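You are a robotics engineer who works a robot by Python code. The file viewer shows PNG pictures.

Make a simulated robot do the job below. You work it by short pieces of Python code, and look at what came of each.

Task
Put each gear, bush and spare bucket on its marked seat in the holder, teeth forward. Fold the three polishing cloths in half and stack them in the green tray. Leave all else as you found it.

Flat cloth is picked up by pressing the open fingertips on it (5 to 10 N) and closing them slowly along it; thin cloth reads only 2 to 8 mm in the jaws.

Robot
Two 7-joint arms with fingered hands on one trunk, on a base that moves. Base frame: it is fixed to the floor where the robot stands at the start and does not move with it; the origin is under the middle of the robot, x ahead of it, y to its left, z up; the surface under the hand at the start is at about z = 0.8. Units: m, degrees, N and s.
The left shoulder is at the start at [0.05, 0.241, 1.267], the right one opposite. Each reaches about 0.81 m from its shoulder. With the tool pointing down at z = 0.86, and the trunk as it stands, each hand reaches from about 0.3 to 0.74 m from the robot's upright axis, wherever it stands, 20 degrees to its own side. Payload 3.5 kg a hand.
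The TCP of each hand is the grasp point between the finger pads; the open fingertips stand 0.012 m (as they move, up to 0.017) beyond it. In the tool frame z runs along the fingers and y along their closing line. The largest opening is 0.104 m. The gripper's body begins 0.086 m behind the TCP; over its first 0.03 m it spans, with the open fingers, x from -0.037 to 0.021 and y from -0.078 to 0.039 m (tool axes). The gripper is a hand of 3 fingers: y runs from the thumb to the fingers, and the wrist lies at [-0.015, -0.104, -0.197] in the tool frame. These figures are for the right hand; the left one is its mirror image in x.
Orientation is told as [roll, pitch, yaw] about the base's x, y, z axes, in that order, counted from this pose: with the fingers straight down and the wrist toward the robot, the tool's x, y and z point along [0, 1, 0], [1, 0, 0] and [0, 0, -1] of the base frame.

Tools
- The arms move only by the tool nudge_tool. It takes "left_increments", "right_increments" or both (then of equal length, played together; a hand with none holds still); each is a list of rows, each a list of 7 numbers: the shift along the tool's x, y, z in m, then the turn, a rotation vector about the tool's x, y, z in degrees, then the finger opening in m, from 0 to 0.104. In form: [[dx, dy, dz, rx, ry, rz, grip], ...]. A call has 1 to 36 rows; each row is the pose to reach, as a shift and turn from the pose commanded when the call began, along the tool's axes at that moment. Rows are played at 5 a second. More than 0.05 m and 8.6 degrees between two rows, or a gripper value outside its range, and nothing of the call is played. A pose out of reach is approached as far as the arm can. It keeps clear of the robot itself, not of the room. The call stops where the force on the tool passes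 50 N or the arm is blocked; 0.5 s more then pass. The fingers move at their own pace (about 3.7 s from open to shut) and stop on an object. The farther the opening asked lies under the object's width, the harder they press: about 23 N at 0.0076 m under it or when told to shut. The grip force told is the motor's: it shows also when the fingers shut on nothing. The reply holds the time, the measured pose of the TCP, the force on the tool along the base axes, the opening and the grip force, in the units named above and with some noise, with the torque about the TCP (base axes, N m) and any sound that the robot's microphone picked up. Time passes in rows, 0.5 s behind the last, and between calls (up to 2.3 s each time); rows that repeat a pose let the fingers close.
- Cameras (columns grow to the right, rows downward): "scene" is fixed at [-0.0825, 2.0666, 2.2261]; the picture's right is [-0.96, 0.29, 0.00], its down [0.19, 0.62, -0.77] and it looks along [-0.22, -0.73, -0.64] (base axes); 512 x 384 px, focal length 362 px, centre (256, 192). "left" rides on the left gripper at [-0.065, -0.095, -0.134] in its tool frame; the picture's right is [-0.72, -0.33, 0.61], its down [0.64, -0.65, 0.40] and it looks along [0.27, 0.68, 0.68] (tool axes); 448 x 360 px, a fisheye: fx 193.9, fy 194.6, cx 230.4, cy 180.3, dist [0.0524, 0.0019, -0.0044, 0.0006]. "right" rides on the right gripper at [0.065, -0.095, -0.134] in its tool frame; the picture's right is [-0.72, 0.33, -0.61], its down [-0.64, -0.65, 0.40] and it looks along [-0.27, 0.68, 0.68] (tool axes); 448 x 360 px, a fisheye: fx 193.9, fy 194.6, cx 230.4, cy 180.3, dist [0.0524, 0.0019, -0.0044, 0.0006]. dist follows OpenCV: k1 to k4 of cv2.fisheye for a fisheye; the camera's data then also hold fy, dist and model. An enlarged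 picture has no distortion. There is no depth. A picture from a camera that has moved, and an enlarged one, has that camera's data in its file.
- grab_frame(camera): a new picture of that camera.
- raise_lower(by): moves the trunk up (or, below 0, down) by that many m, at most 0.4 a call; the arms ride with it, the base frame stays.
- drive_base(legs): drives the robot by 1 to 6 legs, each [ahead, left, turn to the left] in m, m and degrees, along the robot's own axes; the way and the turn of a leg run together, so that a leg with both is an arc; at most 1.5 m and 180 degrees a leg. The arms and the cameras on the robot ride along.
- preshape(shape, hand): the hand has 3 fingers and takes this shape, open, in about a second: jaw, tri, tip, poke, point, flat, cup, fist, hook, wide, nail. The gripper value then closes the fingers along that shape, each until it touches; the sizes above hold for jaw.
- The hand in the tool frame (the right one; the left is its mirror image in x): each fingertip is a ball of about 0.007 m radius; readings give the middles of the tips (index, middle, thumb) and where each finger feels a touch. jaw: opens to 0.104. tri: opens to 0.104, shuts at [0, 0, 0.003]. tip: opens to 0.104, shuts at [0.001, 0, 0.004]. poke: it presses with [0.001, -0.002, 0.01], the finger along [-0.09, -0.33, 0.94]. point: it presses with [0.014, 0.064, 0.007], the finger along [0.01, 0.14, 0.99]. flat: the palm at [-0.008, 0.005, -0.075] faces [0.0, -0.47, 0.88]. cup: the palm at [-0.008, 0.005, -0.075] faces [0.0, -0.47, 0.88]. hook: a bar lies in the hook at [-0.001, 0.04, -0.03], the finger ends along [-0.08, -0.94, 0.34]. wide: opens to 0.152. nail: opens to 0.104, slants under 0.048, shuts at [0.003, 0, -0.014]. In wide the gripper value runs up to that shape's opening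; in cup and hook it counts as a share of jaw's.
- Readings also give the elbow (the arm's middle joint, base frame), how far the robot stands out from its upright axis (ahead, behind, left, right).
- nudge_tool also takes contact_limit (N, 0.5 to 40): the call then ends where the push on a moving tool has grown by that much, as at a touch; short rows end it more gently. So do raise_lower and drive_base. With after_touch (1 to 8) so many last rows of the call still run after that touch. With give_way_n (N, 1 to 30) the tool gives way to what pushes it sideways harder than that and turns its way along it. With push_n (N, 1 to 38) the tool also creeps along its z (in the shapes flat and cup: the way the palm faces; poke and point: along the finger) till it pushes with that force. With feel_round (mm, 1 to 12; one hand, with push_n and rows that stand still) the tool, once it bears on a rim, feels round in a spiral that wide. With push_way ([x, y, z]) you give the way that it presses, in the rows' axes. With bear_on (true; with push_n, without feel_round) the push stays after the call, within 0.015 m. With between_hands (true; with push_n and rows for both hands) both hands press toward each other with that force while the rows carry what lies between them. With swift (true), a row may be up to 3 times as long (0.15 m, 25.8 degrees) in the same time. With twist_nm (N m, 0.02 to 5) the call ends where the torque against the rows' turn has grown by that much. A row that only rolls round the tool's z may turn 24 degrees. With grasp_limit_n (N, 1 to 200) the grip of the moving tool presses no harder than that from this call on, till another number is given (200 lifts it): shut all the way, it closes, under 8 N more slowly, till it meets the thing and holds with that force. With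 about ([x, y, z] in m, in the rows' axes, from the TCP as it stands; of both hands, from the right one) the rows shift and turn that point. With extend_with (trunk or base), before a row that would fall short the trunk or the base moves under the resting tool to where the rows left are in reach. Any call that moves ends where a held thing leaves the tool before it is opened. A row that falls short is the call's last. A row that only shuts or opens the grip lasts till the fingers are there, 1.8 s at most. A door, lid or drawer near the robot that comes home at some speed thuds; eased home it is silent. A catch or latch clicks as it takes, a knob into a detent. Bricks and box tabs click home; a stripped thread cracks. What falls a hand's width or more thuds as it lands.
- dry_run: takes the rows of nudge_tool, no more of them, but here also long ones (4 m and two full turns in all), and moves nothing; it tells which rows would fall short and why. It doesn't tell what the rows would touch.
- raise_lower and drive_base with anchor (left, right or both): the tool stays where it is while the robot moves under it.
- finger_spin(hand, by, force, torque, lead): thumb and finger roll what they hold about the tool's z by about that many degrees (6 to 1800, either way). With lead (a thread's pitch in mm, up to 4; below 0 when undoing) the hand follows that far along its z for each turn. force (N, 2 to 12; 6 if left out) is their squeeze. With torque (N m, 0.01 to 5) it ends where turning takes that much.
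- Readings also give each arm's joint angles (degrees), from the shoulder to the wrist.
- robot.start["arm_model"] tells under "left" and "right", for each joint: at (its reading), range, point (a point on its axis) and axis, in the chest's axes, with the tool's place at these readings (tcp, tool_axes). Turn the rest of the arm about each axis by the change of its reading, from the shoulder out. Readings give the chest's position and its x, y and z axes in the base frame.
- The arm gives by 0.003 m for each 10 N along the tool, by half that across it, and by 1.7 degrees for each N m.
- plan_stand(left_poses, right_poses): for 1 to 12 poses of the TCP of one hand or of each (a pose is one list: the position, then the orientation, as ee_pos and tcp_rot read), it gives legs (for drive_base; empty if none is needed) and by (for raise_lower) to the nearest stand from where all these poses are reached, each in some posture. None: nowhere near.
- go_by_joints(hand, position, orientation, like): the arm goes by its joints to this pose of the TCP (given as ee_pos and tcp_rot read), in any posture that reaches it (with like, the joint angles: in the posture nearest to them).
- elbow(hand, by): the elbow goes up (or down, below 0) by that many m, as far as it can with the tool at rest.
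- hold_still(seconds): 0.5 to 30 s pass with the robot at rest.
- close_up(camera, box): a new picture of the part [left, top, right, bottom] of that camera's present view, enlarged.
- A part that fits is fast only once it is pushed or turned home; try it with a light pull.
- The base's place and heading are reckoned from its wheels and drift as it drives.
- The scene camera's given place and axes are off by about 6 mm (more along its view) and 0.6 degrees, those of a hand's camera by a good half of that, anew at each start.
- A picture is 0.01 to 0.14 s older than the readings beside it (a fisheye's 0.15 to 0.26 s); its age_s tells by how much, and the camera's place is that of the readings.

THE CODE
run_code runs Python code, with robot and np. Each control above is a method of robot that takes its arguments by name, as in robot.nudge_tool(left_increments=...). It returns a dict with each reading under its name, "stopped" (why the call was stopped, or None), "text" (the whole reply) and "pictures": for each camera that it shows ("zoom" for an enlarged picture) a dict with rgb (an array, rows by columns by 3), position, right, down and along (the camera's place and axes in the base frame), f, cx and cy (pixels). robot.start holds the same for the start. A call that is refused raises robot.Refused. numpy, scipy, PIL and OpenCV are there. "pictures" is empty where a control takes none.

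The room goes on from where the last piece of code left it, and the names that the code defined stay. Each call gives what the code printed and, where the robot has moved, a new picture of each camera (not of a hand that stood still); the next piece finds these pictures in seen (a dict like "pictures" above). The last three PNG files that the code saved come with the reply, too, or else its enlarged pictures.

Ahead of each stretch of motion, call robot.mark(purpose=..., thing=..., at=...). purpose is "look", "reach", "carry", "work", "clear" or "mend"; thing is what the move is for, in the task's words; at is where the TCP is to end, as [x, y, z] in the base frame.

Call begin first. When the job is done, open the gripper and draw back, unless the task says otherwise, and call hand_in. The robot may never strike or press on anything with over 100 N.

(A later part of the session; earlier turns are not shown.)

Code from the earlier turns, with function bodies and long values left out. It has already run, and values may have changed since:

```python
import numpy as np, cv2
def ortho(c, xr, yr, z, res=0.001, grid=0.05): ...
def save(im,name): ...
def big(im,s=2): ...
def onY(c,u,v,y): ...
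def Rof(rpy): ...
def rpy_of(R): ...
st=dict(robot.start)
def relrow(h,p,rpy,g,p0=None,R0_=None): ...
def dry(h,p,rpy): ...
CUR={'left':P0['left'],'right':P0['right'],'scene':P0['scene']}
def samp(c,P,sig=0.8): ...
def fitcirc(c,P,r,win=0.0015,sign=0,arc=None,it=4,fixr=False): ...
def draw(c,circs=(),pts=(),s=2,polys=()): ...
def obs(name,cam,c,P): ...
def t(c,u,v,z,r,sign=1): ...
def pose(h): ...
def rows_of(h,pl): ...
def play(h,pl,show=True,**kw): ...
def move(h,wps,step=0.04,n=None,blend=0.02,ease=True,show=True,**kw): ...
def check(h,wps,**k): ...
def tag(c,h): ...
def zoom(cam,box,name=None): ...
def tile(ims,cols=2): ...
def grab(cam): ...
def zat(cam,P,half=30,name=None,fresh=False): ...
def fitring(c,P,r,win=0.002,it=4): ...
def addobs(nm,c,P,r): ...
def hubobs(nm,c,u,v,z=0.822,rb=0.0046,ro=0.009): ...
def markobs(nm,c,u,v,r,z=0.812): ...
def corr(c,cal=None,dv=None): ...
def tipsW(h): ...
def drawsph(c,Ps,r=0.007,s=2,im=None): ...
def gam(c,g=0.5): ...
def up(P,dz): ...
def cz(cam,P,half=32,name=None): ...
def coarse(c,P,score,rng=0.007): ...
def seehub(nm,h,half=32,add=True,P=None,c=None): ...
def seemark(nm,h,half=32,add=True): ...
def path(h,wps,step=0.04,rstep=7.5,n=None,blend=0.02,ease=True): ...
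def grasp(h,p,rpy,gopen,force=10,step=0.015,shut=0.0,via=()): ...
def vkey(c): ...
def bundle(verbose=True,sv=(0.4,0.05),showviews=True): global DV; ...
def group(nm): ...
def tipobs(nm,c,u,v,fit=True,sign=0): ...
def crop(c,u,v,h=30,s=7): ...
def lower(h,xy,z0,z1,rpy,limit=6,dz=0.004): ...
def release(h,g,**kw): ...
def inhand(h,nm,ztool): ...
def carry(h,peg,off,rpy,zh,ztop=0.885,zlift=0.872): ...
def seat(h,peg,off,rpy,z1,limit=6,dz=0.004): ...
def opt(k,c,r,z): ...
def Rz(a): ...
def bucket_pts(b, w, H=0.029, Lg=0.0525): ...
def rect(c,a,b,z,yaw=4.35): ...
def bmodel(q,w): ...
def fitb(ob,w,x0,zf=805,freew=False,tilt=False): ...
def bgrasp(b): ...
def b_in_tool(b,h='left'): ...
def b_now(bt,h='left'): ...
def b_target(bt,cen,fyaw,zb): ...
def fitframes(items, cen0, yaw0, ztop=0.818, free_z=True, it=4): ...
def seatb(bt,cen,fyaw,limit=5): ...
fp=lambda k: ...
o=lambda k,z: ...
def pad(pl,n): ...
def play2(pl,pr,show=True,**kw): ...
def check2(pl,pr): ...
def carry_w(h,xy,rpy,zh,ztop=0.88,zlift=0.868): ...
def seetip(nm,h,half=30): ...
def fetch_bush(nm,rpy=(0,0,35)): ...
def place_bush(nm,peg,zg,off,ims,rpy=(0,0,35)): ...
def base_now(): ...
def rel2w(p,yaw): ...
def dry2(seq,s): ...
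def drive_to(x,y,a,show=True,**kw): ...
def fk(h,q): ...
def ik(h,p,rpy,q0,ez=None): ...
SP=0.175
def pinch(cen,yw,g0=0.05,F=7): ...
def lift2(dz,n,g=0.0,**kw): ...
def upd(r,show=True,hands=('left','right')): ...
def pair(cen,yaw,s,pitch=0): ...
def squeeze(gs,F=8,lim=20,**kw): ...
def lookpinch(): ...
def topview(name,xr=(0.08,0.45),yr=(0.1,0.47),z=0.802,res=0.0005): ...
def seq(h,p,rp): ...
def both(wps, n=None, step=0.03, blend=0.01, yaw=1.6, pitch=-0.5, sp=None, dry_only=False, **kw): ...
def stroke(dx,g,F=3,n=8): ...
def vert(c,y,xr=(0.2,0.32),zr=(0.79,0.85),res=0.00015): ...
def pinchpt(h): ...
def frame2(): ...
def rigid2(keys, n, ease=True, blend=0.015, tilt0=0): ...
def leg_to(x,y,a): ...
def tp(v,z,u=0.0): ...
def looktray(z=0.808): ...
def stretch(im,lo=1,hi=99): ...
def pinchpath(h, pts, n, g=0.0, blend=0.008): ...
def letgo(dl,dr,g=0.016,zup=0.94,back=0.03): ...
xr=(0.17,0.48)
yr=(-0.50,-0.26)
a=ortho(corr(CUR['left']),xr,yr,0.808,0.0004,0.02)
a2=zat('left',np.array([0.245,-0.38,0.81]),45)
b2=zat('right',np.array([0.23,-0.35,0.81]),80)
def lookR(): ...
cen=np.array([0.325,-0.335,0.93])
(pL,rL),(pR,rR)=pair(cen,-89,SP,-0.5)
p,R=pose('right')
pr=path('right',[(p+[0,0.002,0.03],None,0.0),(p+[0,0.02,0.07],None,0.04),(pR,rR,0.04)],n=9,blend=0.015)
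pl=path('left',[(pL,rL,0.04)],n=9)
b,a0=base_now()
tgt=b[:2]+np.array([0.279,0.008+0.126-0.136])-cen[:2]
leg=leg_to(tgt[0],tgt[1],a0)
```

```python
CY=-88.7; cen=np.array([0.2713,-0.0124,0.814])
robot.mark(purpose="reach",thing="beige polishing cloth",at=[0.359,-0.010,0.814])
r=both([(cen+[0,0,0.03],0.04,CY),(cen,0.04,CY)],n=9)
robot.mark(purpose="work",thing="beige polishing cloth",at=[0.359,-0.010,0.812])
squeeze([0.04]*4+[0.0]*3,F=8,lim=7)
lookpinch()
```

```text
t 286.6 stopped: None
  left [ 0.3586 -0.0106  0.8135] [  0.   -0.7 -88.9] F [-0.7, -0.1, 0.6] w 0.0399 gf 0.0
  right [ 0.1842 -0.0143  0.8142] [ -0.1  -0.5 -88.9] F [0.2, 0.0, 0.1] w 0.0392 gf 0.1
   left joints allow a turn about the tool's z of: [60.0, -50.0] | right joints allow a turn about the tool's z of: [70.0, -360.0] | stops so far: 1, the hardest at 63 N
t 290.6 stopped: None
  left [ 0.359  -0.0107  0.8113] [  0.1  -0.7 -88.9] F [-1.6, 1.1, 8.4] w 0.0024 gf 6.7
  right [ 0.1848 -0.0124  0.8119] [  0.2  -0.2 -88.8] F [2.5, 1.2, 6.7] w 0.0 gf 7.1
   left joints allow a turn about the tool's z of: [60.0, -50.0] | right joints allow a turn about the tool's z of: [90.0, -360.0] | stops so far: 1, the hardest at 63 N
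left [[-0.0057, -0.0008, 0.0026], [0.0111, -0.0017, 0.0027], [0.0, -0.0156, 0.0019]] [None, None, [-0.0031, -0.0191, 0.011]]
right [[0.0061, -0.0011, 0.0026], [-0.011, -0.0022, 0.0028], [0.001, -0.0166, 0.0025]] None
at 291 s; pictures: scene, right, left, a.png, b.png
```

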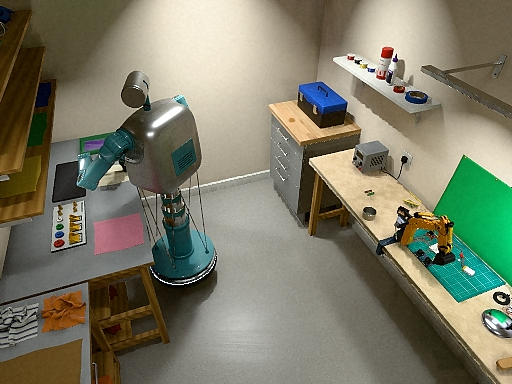

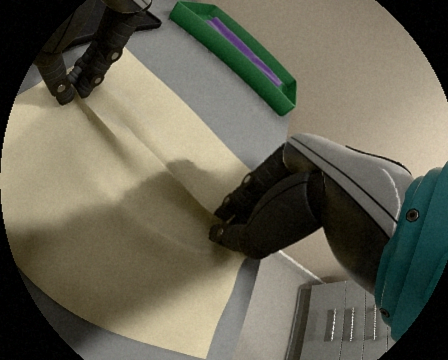

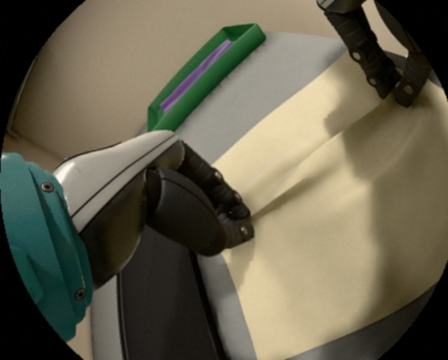

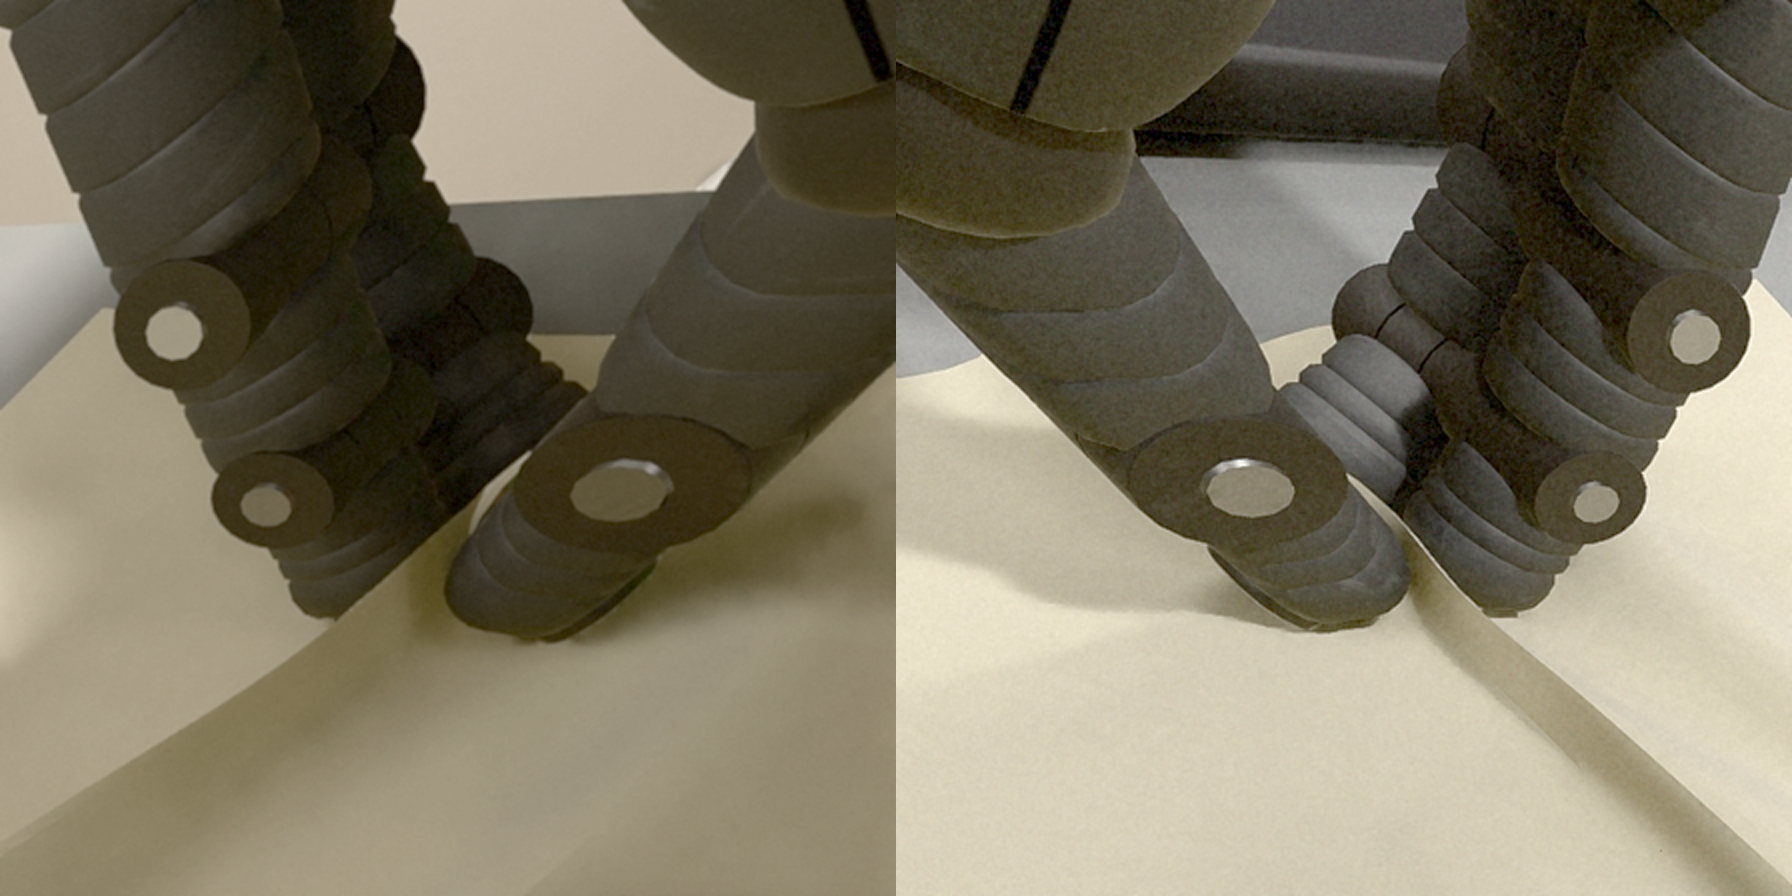

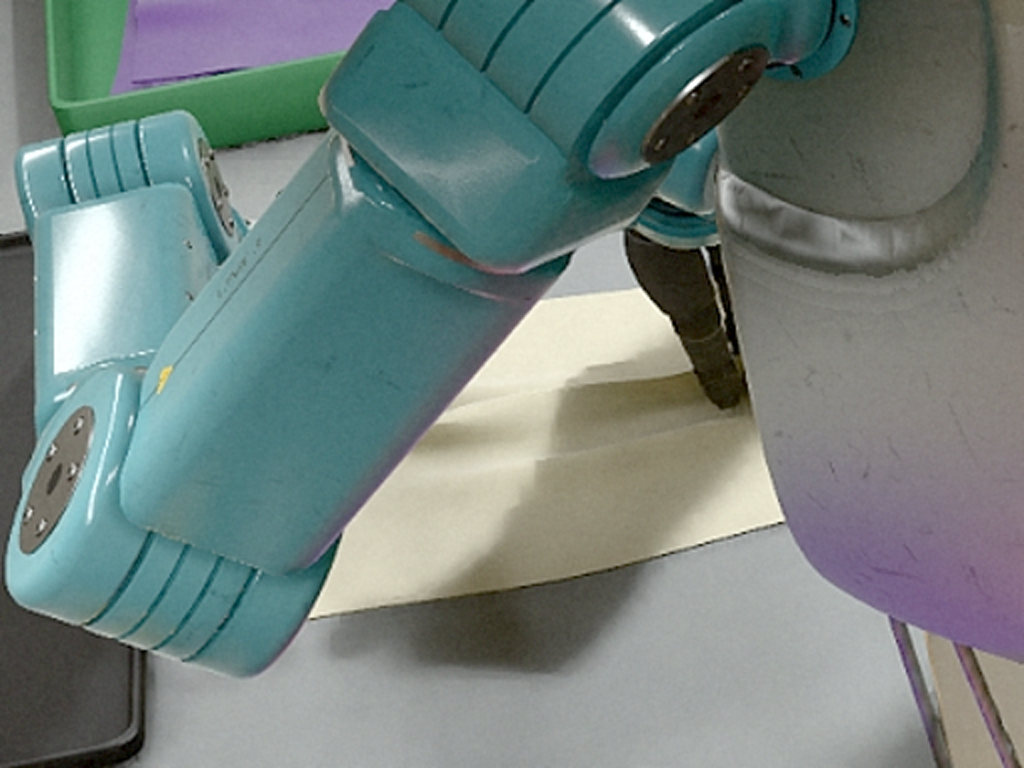

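```python
topview('a.png',(0.1,0.47),(-0.18,0.19),0.802,0.0005); print(pinchpt('left'),pinchpt('right'))
```

```text
[ 0.36018802 -0.00225124  0.81119943] [ 0.18388407 -0.00329225  0.81186562]
at 291 s; pictures: a.png
```

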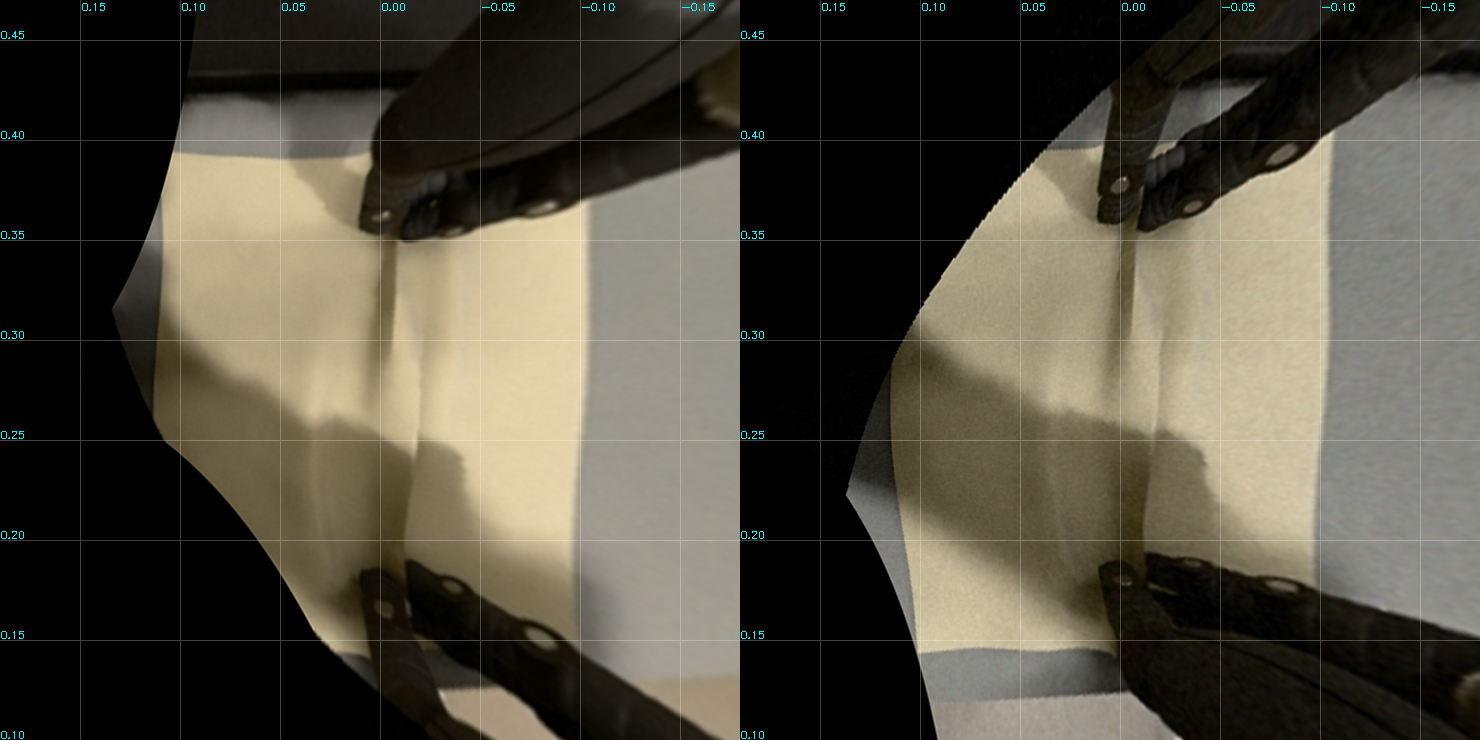

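```python
robot.mark(purpose="carry",thing="beige polishing cloth",at=[0.359,-0.010,0.85])
r=lift2(0.036,6,grasp_limit_n=10)
lookpinch()
```

```text
t 292.3 stopped: None
  left [ 0.3586 -0.0108  0.8436] [  0.   -0.7 -88.9] F [-0.8, -0.4, -0.1] w 0.0 gf 9.7
  right [ 0.1843 -0.0144  0.8447] [ -0.1  -0.5 -88.9] F [1.0, 0.1, -0.9] w 0.0 gf 9.4
   left joints allow a turn about the tool's z of: [70.0, -50.0] | right joints allow a turn about the tool's z of: [60.0, -360.0] | stops so far: 1, the hardest at 63 N
at 292 s; pictures: scene, right, left, a.png, b.png
```

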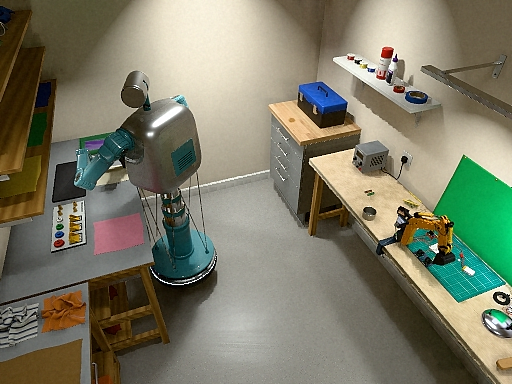

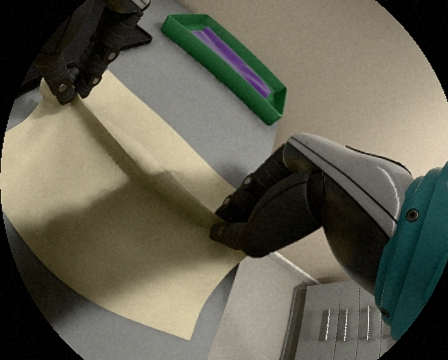

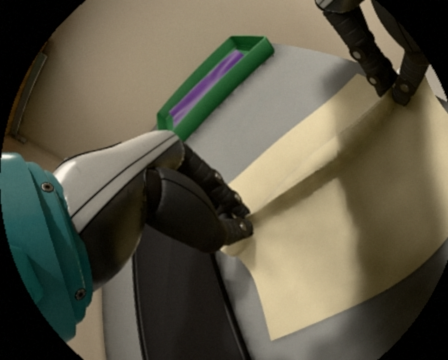

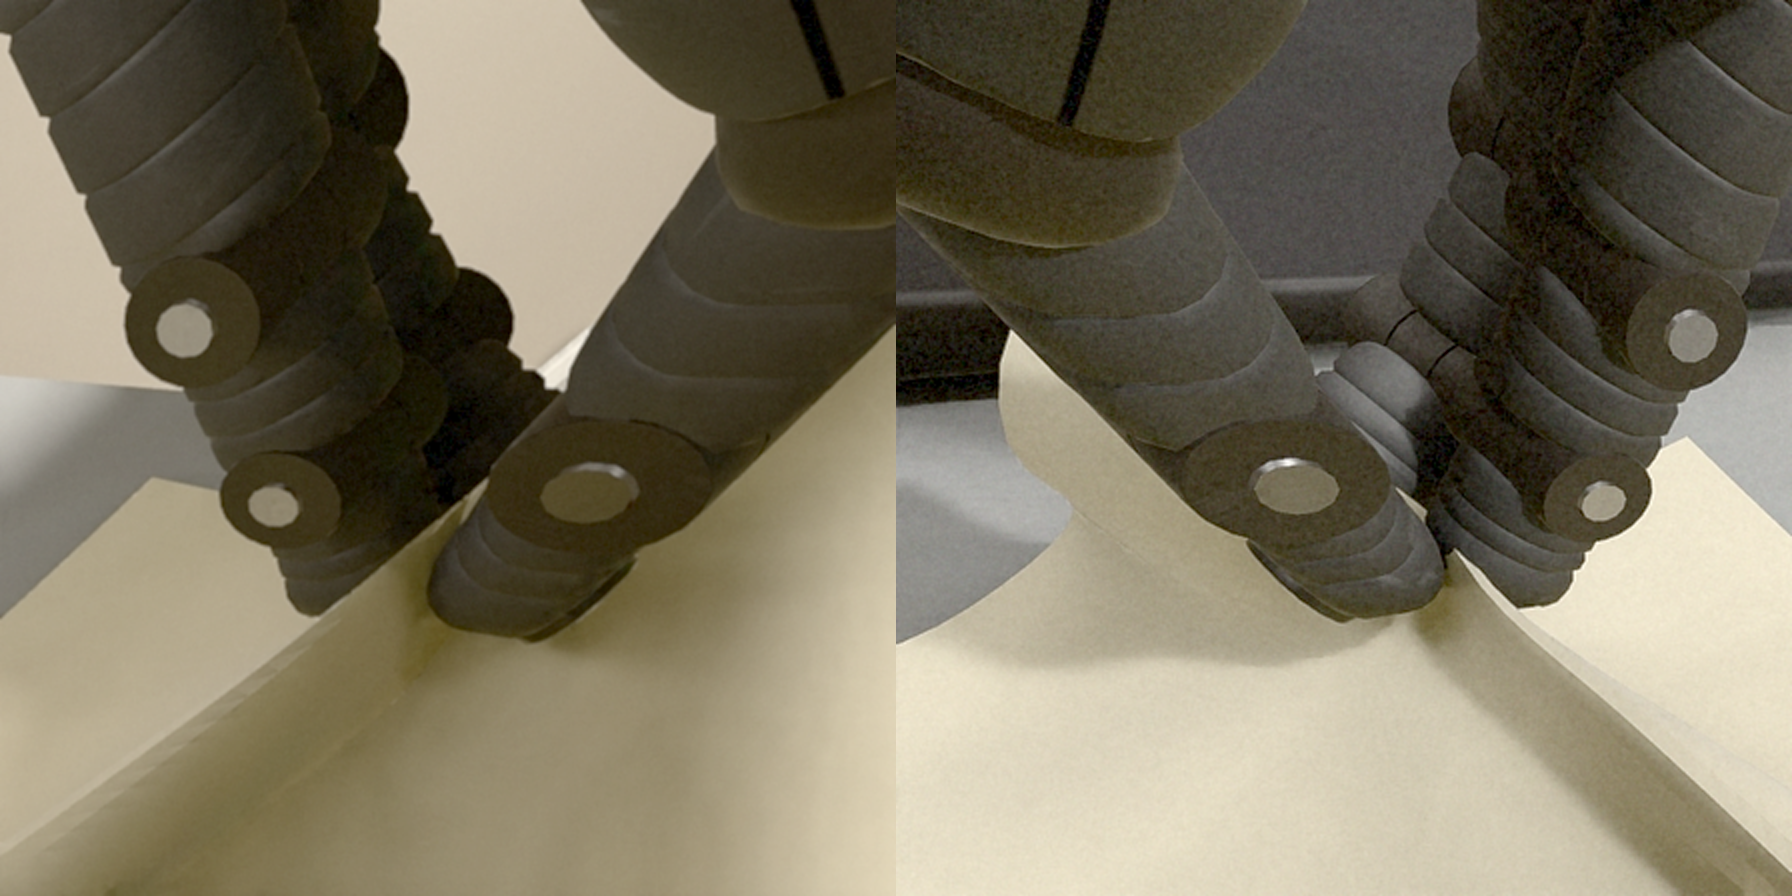

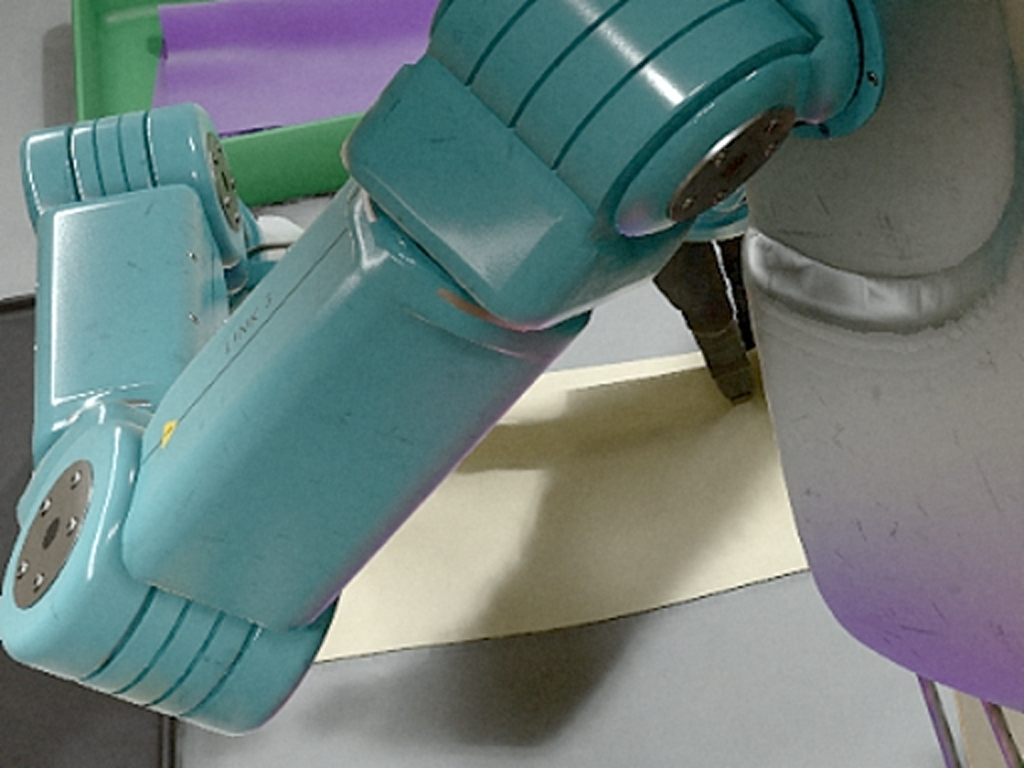

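```python
robot.mark(purpose="carry",thing="beige polishing cloth",at=[0.36,0.0,0.985])
c0,y0=frame2(); print(c0,y0)
pl,pr=rigid2([(np.r_[c0[:2],0.93],y0,0,0.0),(np.r_[c0[:2]+[0.003,0.012],0.985],y0,0,0.0)],13,blend=0.02)
r=play2(pl,pr)
grab('scene');grab('left');grab('right')
save(tile([big(gam(CUR['left'],0.8)['rgb']),big(gam(CUR['right'],0.8)['rgb'])]),'b.png')
c=zat('scene',np.array([0.27,0.0,0.9]),36); save(big(gam(c,0.8)['rgb']),'c.png')
```

```text
[ 0.27146178 -0.00474874  0.84407076] -89.61288816229039
t 295.2 stopped: None
  left [0.3616 0.001  0.9847] [  0.   -0.7 -88.8] F [-1.3, -0.2, 0.1] w 0.0 gf 9.7
  right [ 0.1869 -0.0022  0.9853] [  0.   -0.5 -88.9] F [0.7, -0.3, -0.7] w 0.0 gf 10.1
   left joints allow a turn about the tool's z of: [110.0, -50.0] | right joints allow a turn about the tool's z of: [40.0, -110.0] | stops so far: 1, the hardest at 63 N
at 296 s; pictures: scene, right, left, b.png, c.png
```

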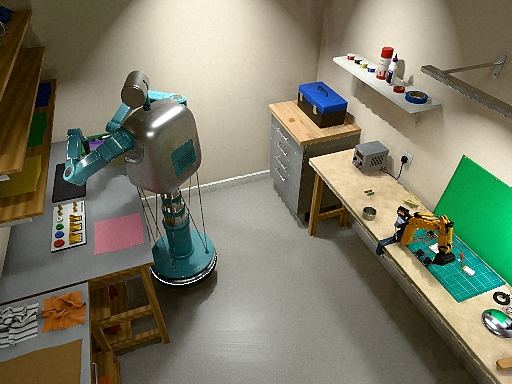

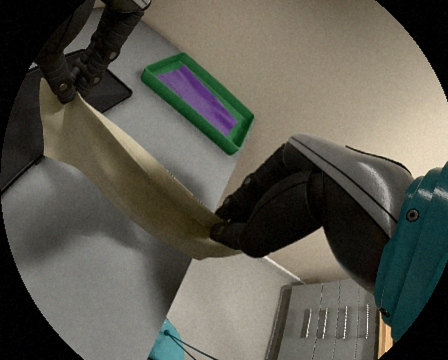

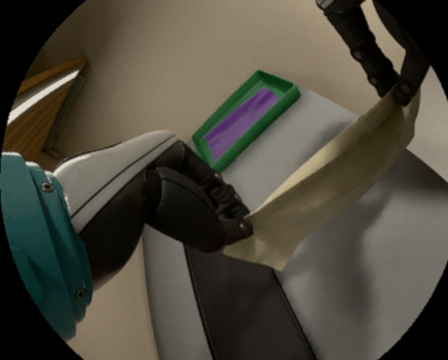

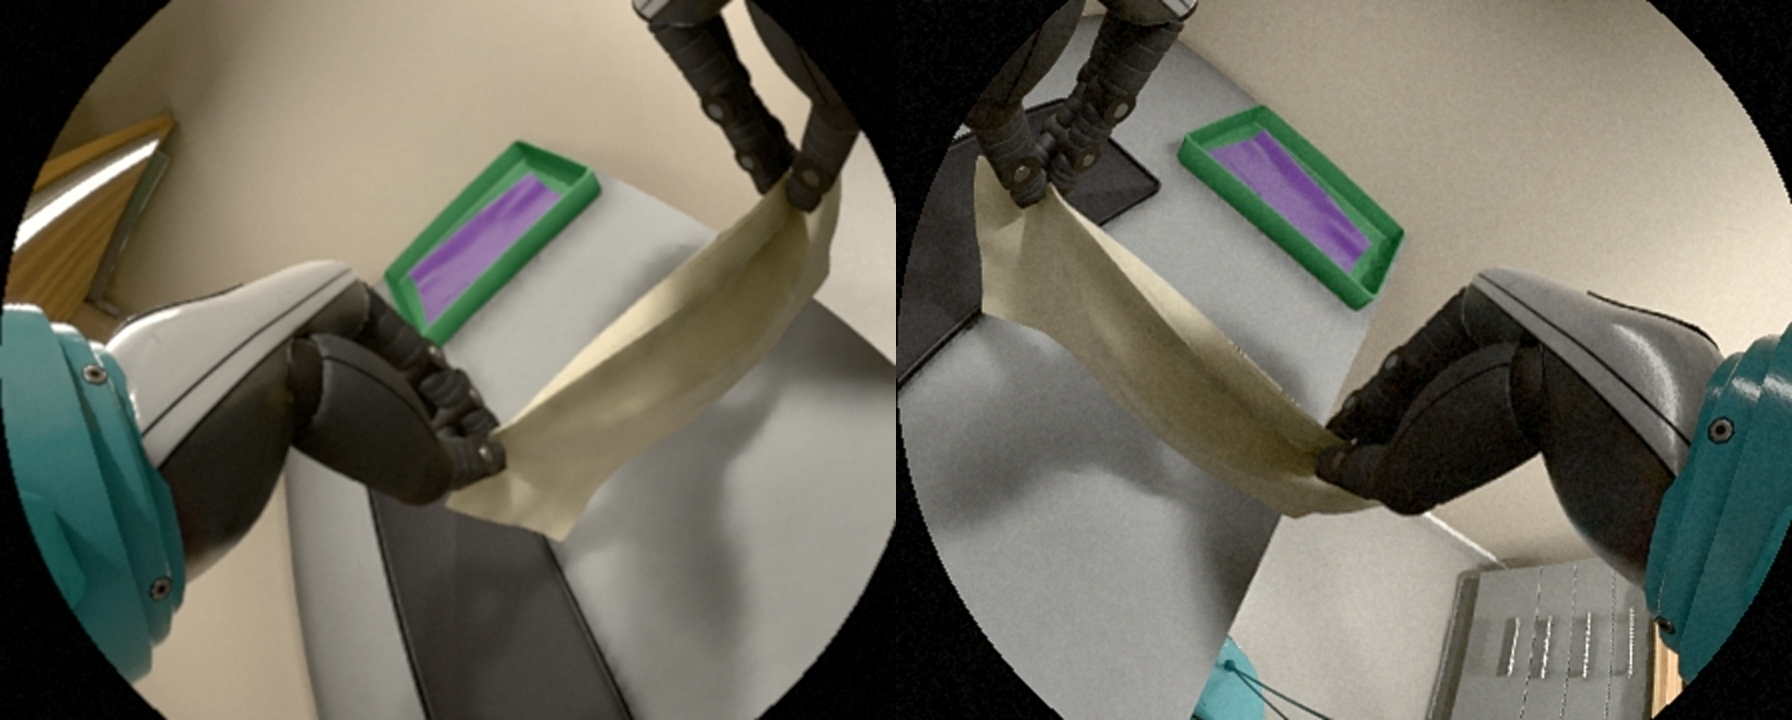

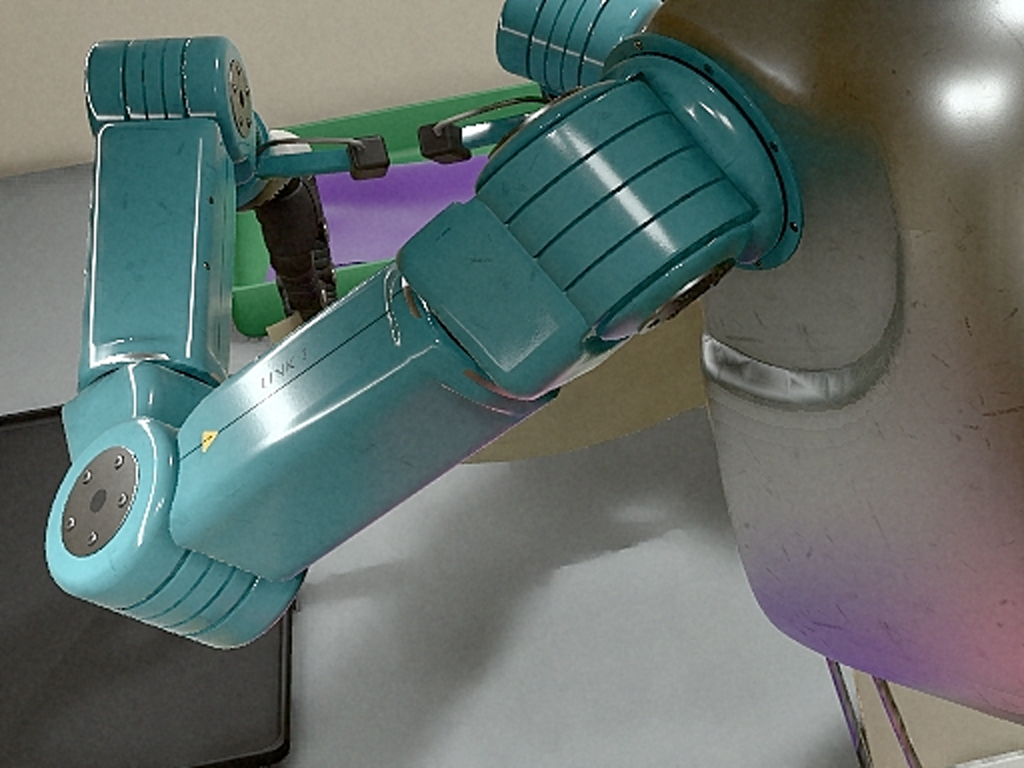

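```python
robot.mark(purpose="carry",thing="beige polishing cloth",at=[0.41,-0.31,0.985])
c0,y0=frame2(); b,a0=base_now(); tgt=b[:2]+np.array([0.324,-0.308])-c0[:2]
print(st['right_elbow'],tgt)
r=upd(robot.drive_base(legs=[leg_to(tgt[0],tgt[1],a0)]))
print(base_now(),frame2(),st['right_elbow'])
grab('scene');grab('left');grab('right')
save(tile([big(gam(CUR['left'],0.8)['rgb']),big(gam(CUR['right'],0.8)['rgb'])]),'b.png')
c=zat('scene',np.array([0.32,-0.32,0.88]),36); save(big(gam(c,0.8)['rgb']),'c.png')
a=ortho(corr(CUR['left']),(0.13,0.52),(-0.54,-0.23),0.836,0.0005,0.02); b=ortho(corr(CUR['right']),(0.13,0.52),(-0.54,-0.23),0.836,0.0005,0.02)
save(np.hstack([gam({'rgb':a},0.7)['rgb'],gam({'rgb':b},0.7)['rgb']]),'a.png')
```

```text
[0.002, -0.107, 1.257] [-0.01485238 -0.01052092]
t 298.3 stopped: None
  left [ 0.4103 -0.3227  0.9843] [  0.   -0.7 -89.6] F [-0.9, -0.6, 0.0] w 0.0 gf 10.3
  right [ 0.2354 -0.3235  0.9849] [ -0.1  -0.4 -89.6] F [1.9, -0.5, -0.3] w 0.0 gf 10.0
   stops so far: 1, the hardest at 63 N
(array([-0.0166, -0.0095,  0.    ]), -47.5) (array([ 0.32265648, -0.31507652,  0.98452654]), np.float64(-90.41830888208838)) [0.049, -0.426, 1.257]
at 299 s; pictures: scene, right, left, b.png, c.png, a.png
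```

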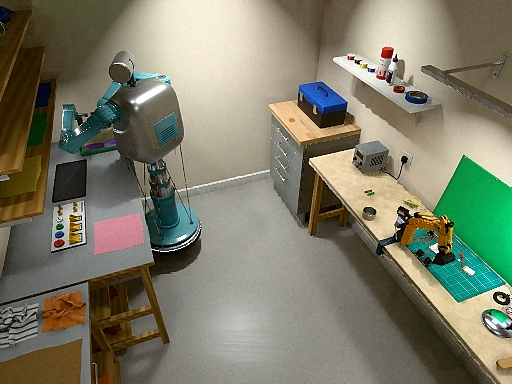

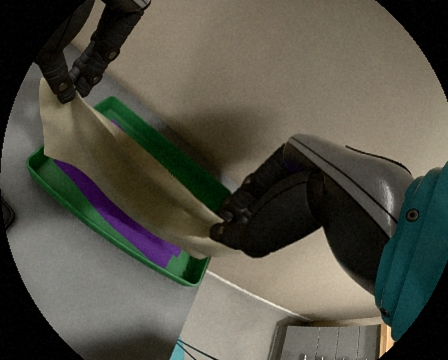

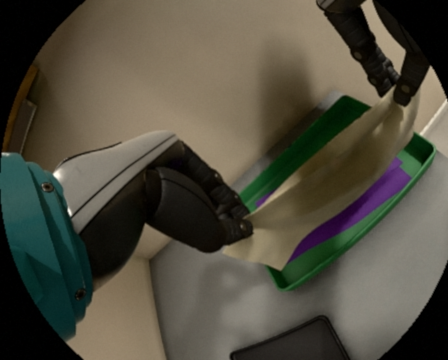

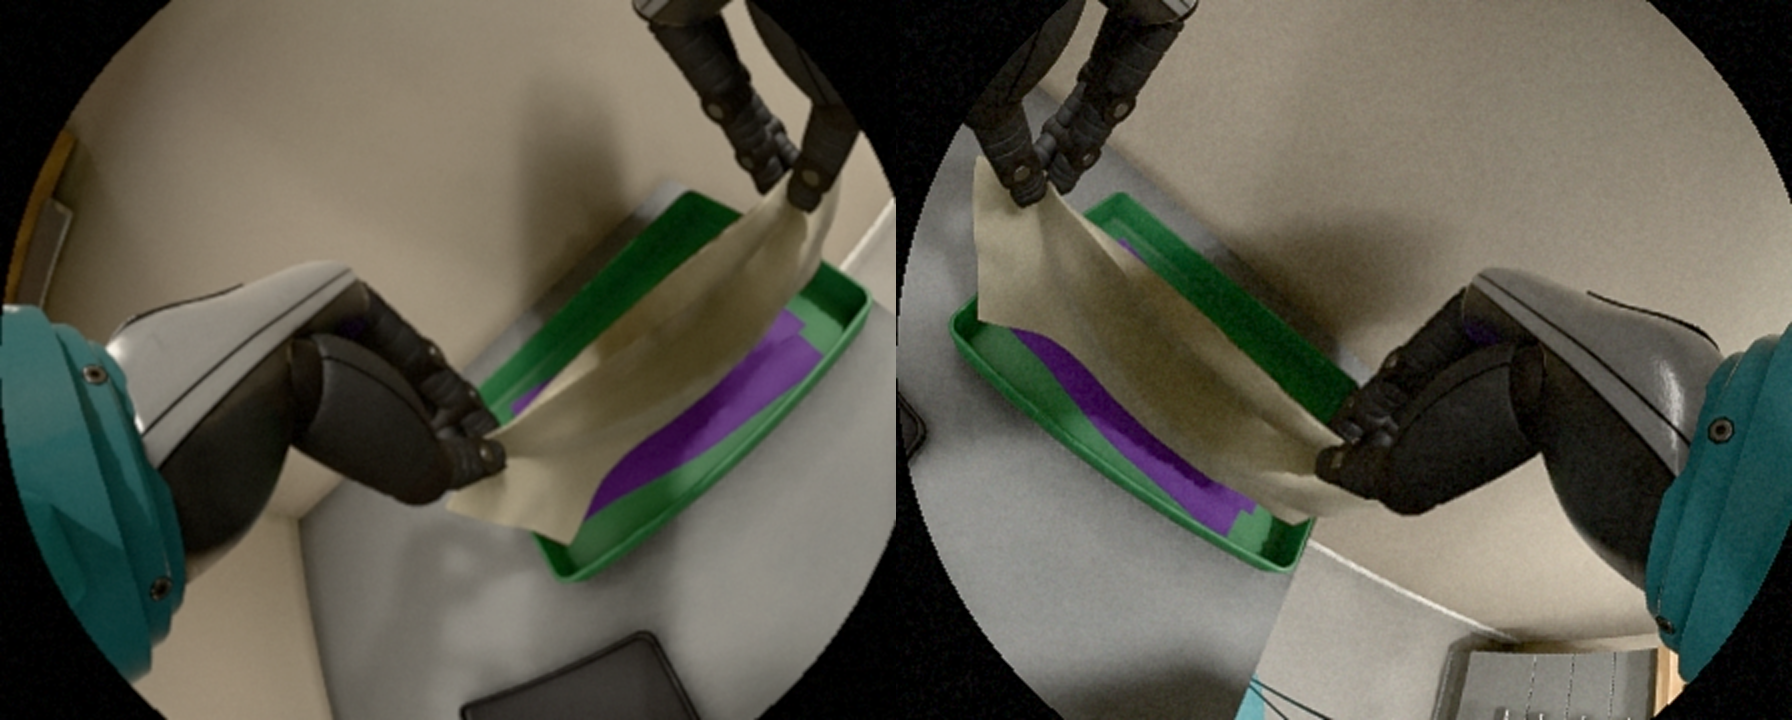

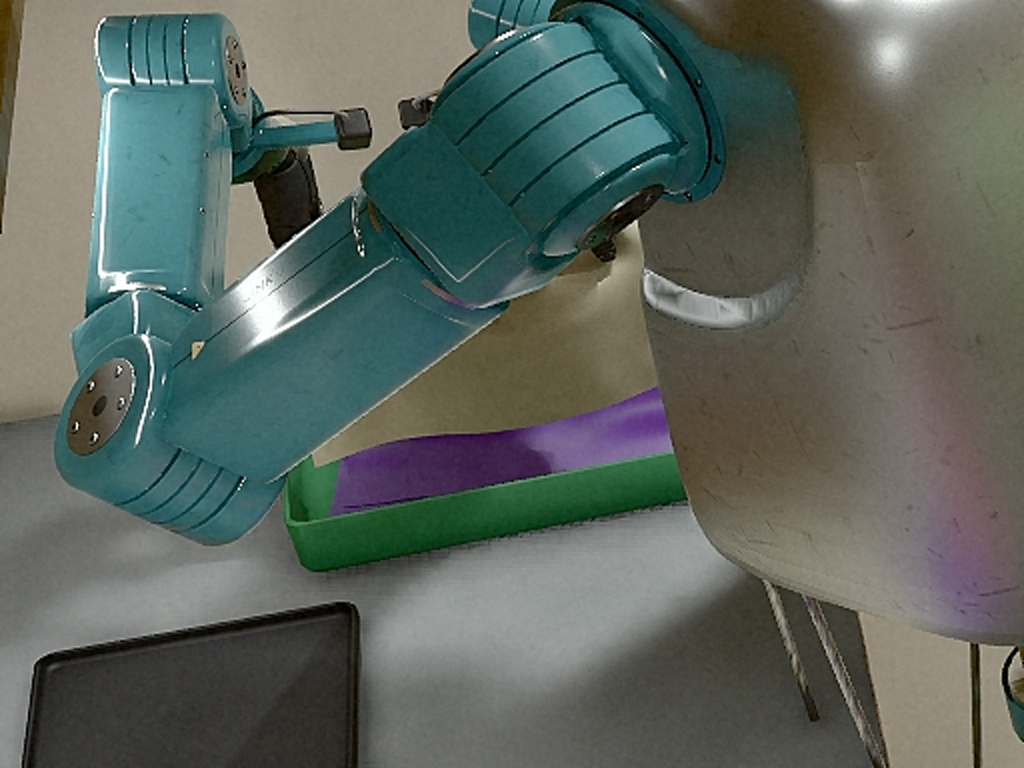

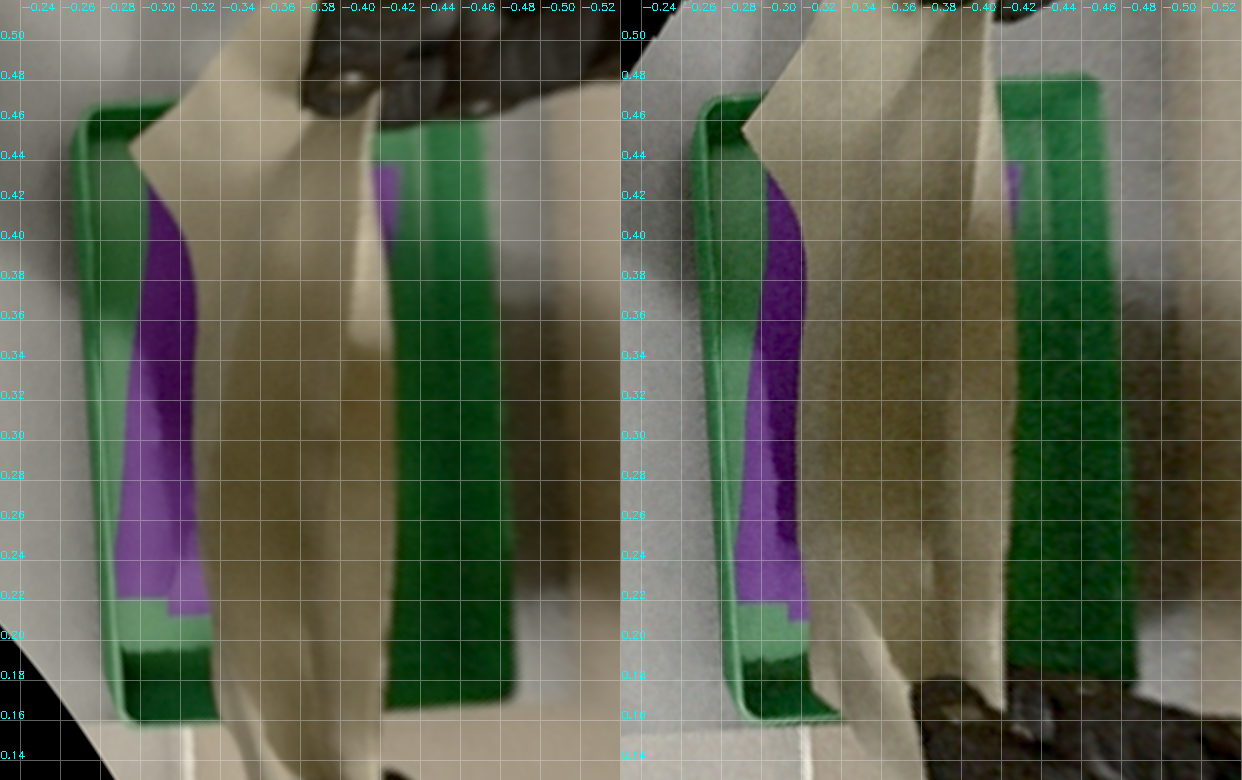

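```python
TRAY=np.array([0.3195,-0.378]); TYAW=3.9
robot.mark(purpose="carry",thing="beige polishing cloth",at=[0.41,-0.335,0.917])
LY=-89.0
pl,pr=rigid2([((0.3215,-0.304,0.965),LY,0,0.0),((0.3215,-0.304,0.944),LY,0,0.0),((0.322,-0.327,0.918),LY,0,0.0)],12,blend=0.008)
r=play2(pl,pr); print(frame2(),st['right_elbow'])
looktray(0.812)
```

```text
t 302.1 stopped: None
  left [ 0.4098 -0.3322  0.9179] [ -0.1  -0.7 -88.1] F [-0.8, -0.3, 0.1] w 0.0 gf 10.1
  right [ 0.2351 -0.3376  0.9181] [ -0.1  -0.4 -88.4] F [1.6, 0.4, -0.6] w 0.0 gf 10.1
   left joints allow a turn about the tool's z of: [90.0, -50.0] | right joints allow a turn about the tool's z of: [50.0, -120.0] | stops so far: 1, the hardest at 63 N
(array([ 0.32207019, -0.32688113,  0.91792596]), np.float64(-88.91225753621757)) [0.044, -0.426, 1.219]
at 303 s; pictures: scene, right, left, b.png, c.png, a.png
```

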